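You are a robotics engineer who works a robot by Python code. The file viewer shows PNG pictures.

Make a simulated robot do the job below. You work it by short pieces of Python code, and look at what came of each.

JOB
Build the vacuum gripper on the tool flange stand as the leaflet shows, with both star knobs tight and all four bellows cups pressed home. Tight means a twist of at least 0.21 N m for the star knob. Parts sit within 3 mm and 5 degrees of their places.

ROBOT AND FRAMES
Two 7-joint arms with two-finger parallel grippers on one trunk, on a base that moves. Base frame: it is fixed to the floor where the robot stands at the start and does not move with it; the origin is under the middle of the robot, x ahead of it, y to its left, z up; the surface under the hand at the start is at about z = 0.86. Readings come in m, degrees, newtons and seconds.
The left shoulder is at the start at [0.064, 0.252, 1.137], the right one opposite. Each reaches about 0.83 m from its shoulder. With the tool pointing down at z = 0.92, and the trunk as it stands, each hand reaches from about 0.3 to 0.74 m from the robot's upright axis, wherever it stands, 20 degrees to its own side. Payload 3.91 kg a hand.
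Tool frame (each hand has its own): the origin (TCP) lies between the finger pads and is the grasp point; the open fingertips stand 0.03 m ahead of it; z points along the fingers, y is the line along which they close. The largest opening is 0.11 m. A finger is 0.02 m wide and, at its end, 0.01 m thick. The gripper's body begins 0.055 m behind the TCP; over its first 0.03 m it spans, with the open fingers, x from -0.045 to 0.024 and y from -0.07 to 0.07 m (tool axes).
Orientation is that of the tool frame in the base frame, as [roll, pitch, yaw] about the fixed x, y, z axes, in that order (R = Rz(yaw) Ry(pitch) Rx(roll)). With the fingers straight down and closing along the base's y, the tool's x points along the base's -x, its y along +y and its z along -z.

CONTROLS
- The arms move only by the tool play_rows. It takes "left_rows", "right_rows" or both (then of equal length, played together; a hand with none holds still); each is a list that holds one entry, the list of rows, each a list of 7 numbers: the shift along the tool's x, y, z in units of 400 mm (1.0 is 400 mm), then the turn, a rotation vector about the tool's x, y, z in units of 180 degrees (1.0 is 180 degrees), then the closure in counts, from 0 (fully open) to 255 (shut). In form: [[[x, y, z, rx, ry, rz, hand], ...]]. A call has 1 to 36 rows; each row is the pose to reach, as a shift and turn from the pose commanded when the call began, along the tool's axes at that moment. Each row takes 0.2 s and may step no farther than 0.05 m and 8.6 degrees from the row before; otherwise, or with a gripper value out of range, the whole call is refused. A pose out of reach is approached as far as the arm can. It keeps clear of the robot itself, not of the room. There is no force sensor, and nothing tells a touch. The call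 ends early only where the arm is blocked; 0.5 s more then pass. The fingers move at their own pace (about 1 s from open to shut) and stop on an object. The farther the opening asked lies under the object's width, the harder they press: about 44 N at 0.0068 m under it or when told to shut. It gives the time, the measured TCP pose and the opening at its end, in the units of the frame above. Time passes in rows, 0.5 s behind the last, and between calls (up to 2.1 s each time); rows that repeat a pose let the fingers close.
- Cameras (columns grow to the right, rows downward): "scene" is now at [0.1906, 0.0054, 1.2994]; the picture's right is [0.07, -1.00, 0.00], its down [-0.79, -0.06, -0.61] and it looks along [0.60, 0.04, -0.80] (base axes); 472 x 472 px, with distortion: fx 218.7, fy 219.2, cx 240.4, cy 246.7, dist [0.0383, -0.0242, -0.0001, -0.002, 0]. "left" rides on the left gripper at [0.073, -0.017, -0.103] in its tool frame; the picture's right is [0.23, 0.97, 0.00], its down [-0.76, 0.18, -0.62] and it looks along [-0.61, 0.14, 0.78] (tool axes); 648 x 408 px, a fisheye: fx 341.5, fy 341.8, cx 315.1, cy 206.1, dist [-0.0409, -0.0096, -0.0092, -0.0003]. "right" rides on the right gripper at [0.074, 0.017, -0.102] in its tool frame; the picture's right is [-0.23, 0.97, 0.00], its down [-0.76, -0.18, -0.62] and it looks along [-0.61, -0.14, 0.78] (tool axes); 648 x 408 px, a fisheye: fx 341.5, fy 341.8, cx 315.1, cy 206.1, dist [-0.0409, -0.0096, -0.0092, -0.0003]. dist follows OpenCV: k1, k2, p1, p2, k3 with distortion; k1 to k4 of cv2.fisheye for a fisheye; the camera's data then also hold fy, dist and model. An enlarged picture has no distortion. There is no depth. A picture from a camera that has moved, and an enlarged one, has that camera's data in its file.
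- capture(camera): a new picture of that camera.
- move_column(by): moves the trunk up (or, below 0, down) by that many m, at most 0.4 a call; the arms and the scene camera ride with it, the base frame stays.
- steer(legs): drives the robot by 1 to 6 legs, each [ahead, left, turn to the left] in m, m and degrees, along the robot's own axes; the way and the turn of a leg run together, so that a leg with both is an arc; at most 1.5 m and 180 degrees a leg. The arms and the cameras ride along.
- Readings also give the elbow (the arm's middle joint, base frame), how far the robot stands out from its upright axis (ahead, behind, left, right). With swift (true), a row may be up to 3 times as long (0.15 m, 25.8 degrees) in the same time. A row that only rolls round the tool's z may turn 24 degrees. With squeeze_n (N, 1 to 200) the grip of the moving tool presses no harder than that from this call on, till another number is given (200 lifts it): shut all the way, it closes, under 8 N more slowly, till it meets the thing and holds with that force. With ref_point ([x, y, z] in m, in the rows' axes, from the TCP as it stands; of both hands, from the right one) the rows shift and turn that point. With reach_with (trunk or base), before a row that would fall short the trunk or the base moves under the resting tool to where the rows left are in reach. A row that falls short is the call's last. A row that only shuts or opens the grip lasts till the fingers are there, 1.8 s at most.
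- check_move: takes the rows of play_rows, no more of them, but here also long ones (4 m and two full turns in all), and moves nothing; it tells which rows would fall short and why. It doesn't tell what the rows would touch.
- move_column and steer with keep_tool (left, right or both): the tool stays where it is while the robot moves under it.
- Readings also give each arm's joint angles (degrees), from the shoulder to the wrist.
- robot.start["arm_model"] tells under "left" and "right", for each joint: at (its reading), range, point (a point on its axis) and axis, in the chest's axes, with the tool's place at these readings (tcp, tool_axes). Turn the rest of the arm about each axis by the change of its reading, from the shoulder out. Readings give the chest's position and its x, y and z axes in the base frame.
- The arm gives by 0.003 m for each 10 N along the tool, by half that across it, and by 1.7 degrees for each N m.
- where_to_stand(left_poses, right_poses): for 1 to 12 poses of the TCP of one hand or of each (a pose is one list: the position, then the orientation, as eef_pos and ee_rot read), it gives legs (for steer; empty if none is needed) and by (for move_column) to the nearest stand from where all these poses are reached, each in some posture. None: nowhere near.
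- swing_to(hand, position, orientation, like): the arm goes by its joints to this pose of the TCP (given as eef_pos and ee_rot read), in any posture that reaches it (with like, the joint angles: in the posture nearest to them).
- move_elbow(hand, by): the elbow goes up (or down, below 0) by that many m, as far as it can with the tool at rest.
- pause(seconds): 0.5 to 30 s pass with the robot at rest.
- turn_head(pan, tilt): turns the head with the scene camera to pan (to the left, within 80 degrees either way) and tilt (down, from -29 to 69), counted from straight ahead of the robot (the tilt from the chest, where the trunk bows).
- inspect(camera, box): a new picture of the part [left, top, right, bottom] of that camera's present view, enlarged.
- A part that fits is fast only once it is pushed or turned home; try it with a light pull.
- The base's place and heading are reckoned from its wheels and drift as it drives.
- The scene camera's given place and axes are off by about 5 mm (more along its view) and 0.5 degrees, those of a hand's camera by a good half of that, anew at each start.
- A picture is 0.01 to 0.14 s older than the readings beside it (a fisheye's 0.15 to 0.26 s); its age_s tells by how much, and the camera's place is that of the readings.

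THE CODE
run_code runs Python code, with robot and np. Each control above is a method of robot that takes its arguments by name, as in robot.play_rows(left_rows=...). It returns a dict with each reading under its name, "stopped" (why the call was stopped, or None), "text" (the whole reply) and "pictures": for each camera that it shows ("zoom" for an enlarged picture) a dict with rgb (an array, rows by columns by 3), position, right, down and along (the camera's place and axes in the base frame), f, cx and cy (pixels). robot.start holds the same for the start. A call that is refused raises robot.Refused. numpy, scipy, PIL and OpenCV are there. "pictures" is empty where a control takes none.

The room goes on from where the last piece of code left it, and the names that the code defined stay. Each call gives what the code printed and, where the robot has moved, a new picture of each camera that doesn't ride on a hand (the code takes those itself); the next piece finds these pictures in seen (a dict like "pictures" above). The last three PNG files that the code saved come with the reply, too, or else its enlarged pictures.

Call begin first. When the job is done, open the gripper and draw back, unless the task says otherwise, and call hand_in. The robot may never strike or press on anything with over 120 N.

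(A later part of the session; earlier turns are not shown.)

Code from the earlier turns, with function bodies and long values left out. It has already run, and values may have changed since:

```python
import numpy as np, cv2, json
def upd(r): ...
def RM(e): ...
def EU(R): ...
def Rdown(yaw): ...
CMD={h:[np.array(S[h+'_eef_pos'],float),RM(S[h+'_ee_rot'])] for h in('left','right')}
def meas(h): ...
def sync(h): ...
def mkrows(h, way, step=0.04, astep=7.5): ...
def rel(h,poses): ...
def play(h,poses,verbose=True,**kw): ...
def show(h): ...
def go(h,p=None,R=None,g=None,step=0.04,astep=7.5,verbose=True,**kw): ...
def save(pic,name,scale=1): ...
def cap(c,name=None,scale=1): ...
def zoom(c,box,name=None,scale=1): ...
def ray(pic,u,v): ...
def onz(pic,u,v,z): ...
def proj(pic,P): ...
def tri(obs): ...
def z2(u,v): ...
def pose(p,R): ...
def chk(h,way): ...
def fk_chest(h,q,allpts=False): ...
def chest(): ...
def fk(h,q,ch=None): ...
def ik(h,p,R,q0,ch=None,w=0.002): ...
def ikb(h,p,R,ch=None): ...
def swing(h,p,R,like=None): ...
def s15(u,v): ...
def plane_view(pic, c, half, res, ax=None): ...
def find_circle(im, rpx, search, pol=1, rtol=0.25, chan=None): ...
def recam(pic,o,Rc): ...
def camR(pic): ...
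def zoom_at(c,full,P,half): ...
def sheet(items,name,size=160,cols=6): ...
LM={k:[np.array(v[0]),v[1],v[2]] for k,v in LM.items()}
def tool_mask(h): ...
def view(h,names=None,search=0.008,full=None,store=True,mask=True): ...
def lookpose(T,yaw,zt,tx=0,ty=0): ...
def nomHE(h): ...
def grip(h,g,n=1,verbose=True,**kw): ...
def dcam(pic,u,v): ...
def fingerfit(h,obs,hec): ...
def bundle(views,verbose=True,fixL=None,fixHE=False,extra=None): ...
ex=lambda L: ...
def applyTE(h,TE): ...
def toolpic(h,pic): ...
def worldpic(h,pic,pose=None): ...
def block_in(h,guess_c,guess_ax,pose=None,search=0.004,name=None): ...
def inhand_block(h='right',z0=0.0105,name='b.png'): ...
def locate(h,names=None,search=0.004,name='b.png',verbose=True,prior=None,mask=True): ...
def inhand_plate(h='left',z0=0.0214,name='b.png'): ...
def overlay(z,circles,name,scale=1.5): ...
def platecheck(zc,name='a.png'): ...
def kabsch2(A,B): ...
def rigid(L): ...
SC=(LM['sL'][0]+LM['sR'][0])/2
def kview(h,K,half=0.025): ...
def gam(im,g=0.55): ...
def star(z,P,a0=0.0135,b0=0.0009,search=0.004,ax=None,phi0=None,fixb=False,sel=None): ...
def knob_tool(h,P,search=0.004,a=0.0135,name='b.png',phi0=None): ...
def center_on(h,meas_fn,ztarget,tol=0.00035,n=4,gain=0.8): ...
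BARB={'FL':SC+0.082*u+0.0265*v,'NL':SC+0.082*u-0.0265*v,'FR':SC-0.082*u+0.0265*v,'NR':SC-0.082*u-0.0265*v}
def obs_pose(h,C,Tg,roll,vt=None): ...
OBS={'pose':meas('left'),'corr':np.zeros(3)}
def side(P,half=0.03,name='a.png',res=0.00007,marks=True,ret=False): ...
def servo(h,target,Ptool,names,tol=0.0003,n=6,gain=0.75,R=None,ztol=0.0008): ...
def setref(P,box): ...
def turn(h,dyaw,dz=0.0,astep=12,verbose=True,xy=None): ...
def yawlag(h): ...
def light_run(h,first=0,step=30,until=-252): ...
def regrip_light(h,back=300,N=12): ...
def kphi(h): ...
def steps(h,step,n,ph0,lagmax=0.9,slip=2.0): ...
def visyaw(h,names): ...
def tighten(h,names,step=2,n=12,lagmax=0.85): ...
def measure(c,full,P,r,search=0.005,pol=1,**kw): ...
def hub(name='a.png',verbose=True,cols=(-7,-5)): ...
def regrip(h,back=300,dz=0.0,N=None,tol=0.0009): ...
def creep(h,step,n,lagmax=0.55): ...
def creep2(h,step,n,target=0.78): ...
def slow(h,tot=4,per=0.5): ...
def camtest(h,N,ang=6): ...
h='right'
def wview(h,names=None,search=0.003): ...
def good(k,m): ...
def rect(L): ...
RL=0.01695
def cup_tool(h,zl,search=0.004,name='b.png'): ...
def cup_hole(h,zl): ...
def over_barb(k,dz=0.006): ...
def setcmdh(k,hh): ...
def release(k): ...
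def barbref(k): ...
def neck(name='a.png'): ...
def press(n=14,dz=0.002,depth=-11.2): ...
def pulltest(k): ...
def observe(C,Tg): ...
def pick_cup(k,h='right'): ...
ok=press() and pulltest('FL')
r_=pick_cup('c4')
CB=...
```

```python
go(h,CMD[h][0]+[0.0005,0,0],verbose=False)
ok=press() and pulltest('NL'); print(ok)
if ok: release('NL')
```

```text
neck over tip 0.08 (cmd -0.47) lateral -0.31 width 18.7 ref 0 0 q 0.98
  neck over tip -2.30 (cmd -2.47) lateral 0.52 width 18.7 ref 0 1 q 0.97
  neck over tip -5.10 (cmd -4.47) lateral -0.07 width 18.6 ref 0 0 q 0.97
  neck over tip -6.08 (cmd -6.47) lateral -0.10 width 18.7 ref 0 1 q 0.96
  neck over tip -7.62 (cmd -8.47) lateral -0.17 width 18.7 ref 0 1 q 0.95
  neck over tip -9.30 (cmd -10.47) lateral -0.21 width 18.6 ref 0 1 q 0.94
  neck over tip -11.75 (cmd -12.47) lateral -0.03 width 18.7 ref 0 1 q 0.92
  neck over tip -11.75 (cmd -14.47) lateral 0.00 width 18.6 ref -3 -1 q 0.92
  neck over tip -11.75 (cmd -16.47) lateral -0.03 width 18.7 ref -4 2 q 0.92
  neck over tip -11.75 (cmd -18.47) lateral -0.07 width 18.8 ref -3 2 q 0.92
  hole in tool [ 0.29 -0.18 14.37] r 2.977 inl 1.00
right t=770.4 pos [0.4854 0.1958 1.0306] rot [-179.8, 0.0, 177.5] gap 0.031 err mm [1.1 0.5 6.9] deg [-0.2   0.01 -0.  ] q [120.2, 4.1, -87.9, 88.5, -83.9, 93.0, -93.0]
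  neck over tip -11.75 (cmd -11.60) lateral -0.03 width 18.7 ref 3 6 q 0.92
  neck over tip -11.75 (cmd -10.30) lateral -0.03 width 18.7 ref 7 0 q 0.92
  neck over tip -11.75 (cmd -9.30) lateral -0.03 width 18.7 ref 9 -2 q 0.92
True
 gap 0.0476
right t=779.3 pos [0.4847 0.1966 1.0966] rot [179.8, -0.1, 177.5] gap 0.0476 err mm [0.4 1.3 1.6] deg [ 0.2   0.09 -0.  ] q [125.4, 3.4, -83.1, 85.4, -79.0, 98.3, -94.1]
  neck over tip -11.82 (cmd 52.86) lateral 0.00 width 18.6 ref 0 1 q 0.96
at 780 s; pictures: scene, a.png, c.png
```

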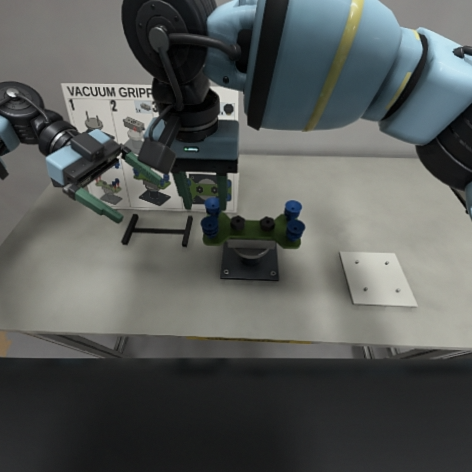

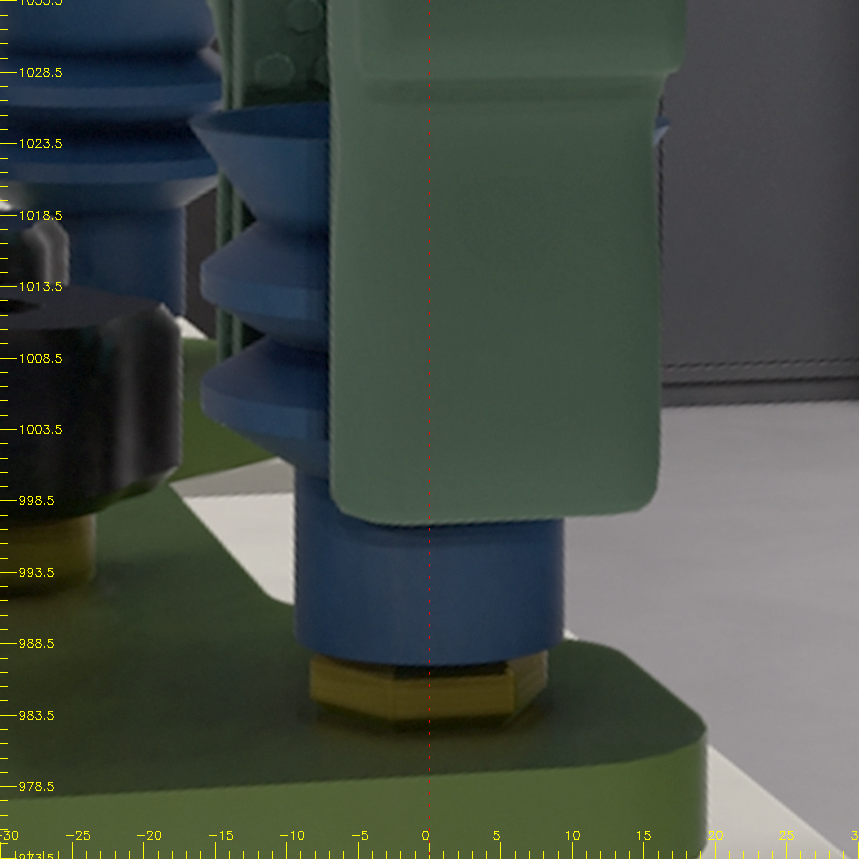

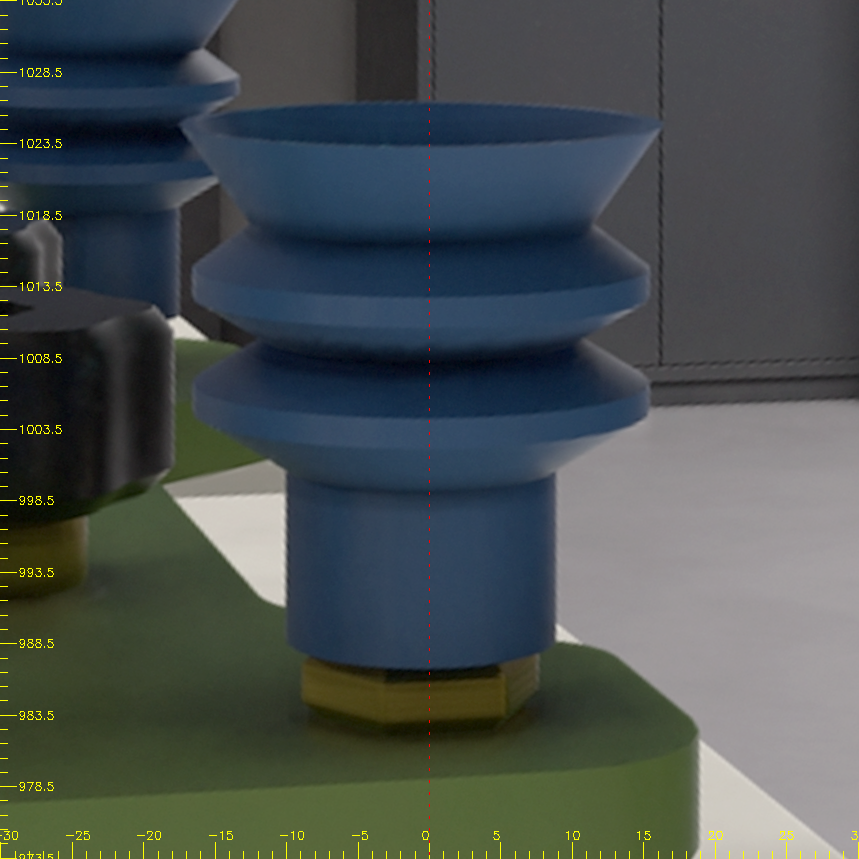

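```python
go(h,[0.49,0.11,1.12],Rdown(-2.5),g=0,step=0.02); upd(robot.pause(seconds=0.7))
for k in BARB: LM['u'+k]=[LM['t'+k][0]+[0,0,-0.0116+0.0362],RL,0]
p,R,V=locate(h,['kL','kR','b_nl','b_nr'],mask=False,name=None); pic=worldpic(h,V['pic'],(p,R))
for k in('kL','kR'): m=V['obs'][k]; print(k,'offset mm',np.round((m['P']-LM[k][0])*1e3,2),'phi %.1f'%m['phi'],'a %.2f'%(m['a']*1e3))
for k in BARB:
    m=measure(h,pic,LM['u'+k][0],RL,0.003,0,rtol=0.08)
    if m: print('cup',k,np.round((m['P']-LM['u'+k][0])*1e3,2),'r %.2f inl %.2f'%(m['r']*1e3,m['inl']))
z=zoom_at(h,pic,SC+[0,0,0.01],0.11); save(z,'a.png',1.5)
go(h,[0.42,-0.2,1.13],Rdown(-30),step=0.03)
observe([0.40,0.46,1.04],[0.505,0.11,0.98]); sv=side(SC+[0,0,-0.02],half=0.085,res=0.0002,name='b.png',marks=False)
go('left',CMD['left'][0]+[-0.02,0.08,0.08],step=0.02); upd(robot.pause(seconds=2))
save(zoom('scene',[185,180,325,300]),'c.png',2)
```

```text
right t=781.2 pos [0.4894 0.1122 1.1202] rot [179.8, 0.0, 177.5] gap 0.1096 err mm [-0.6  2.2  0.2] deg [ 0.2  -0.01 -0.  ] q [126.2, 16.8, -81.1, 95.3, -76.6, 101.1, -96.9]
 vis [0.489  0.1116 1.1204] vis-cmd mm [-0.96  1.65  0.39] deg [0.05 0.07 0.08] sd [0.2  0.12 0.23] ['kL', 'kR', 'b_nl', 'b_nr'] maxres 0.6
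kL offset mm [ 0.99 -1.79  0.  ] phi 52.3 a 13.46
kR offset mm [ 0.9 -1.7  0. ] phi 8.9 a 13.43
cup FL [0.33 0.48 0.  ] r 17.39 inl 0.50
cup NL [ 0.15 -0.01  0.  ] r 16.92 inl 0.71
cup FR [ 0.17 -0.19  0.  ] r 16.92 inl 0.74
cup NR [ 0.06 -0.18  0.  ] r 16.90 inl 0.53
right t=784.5 pos [ 0.4221 -0.2004  1.1308] rot [-180.0, 0.0, 150.0] gap 0.1096 err mm [ 2.1 -0.4  0.8] deg [-0.  0. -0.] q [125.2, 69.6, -73.8, 119.6, -72.3, 111.0, -96.0]
left t=785.9 pos [0.4409 0.3434 1.0489] rot [-172.5, 57.3, 106.8] gap 0.1098 err mm [-0.3  1.5  2. ] deg [-0.16 -0.06  0.11] q [115.0, 78.1, -94.4, 126.7, -49.0, 43.1, 131.2]
left t=788.2 pos [0.4224 0.4235 1.1288] rot [-172.6, 57.3, 106.6] gap 0.1098 err mm [1.2 1.6 1.9] deg [-0.15 -0.11 -0.  ] q [121.0, 88.5, -85.1, 121.6, -38.3, 62.8, 128.9]
at 790 s; pictures: scene, a.png, b.png, c.png
```

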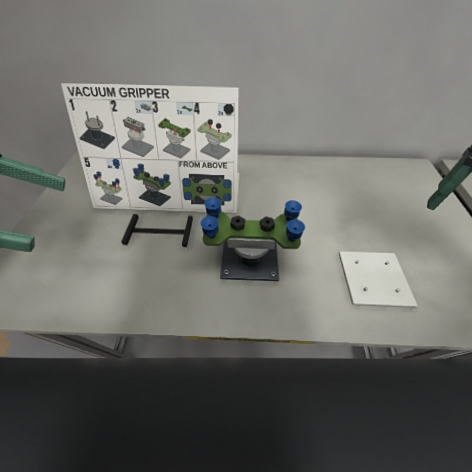

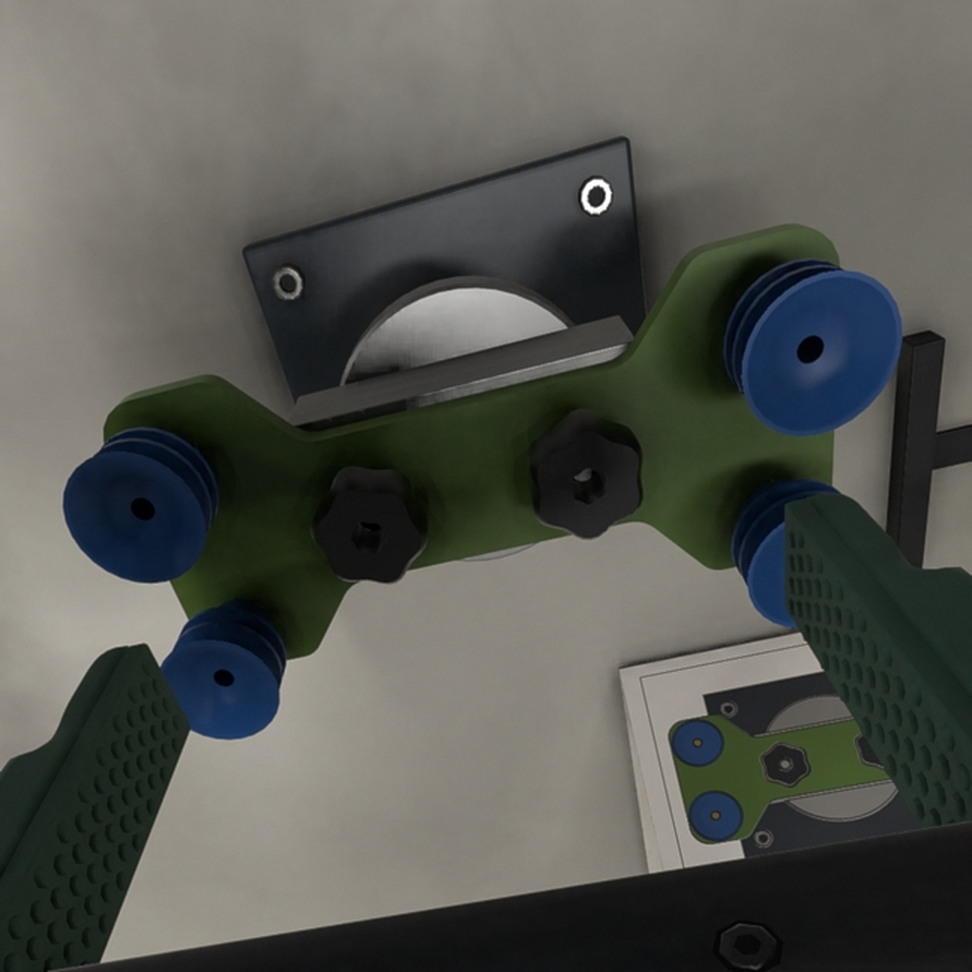

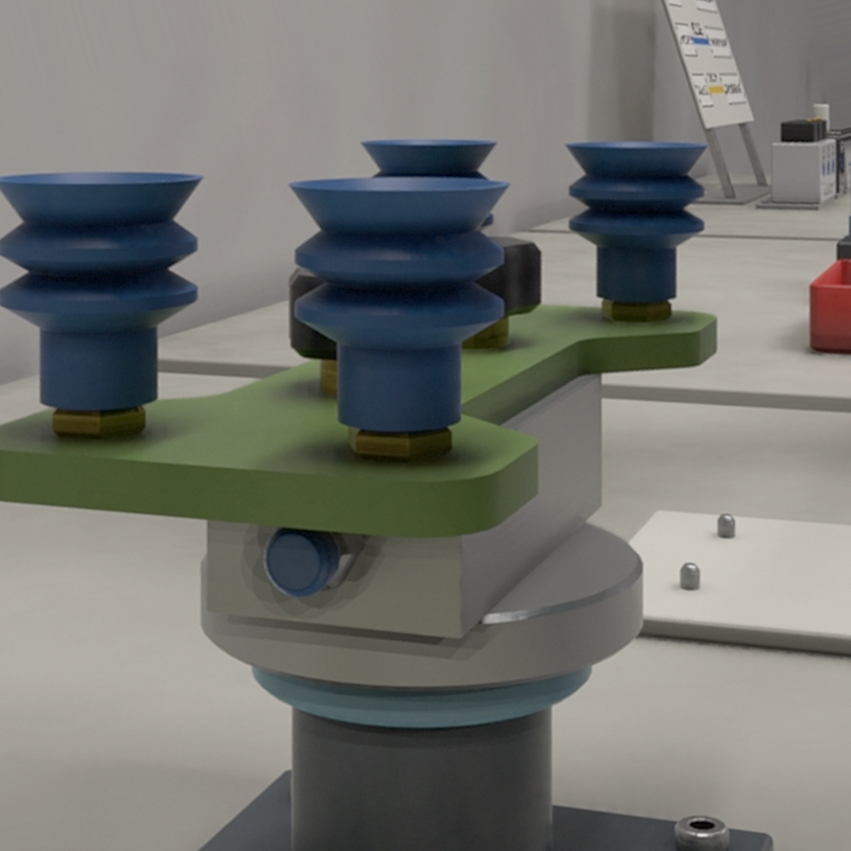

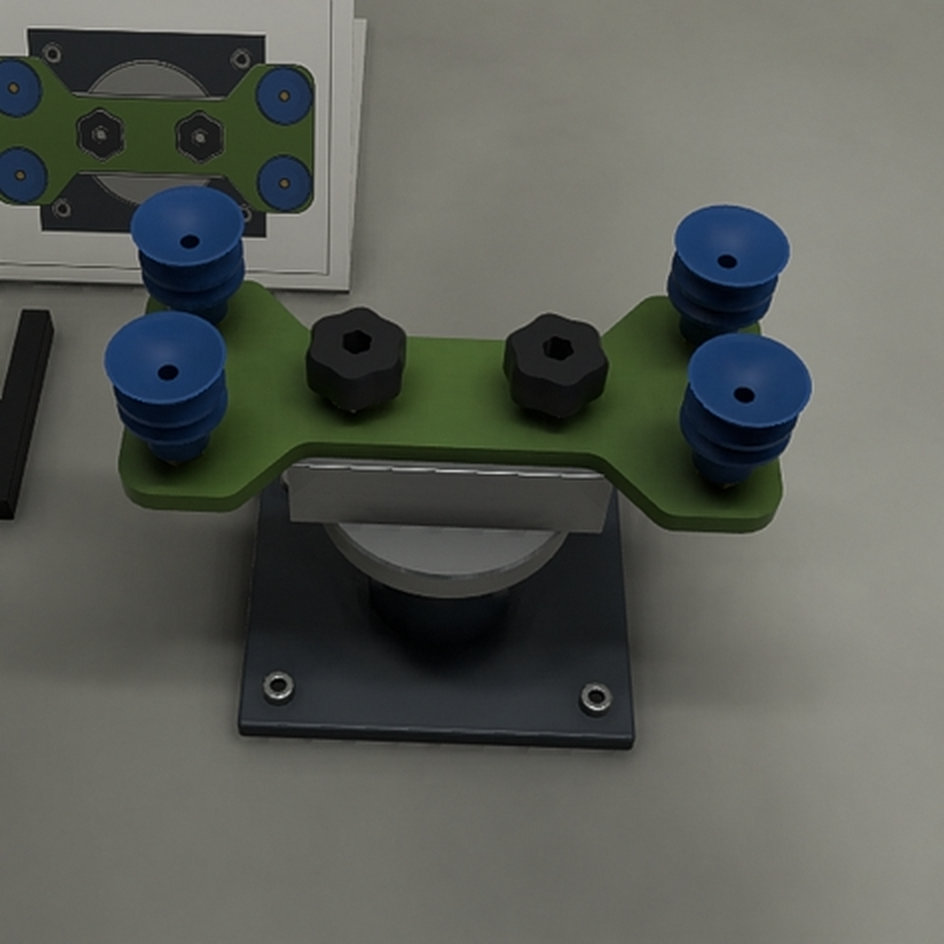

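Request:
hand_in()

```text
Handed in.
```

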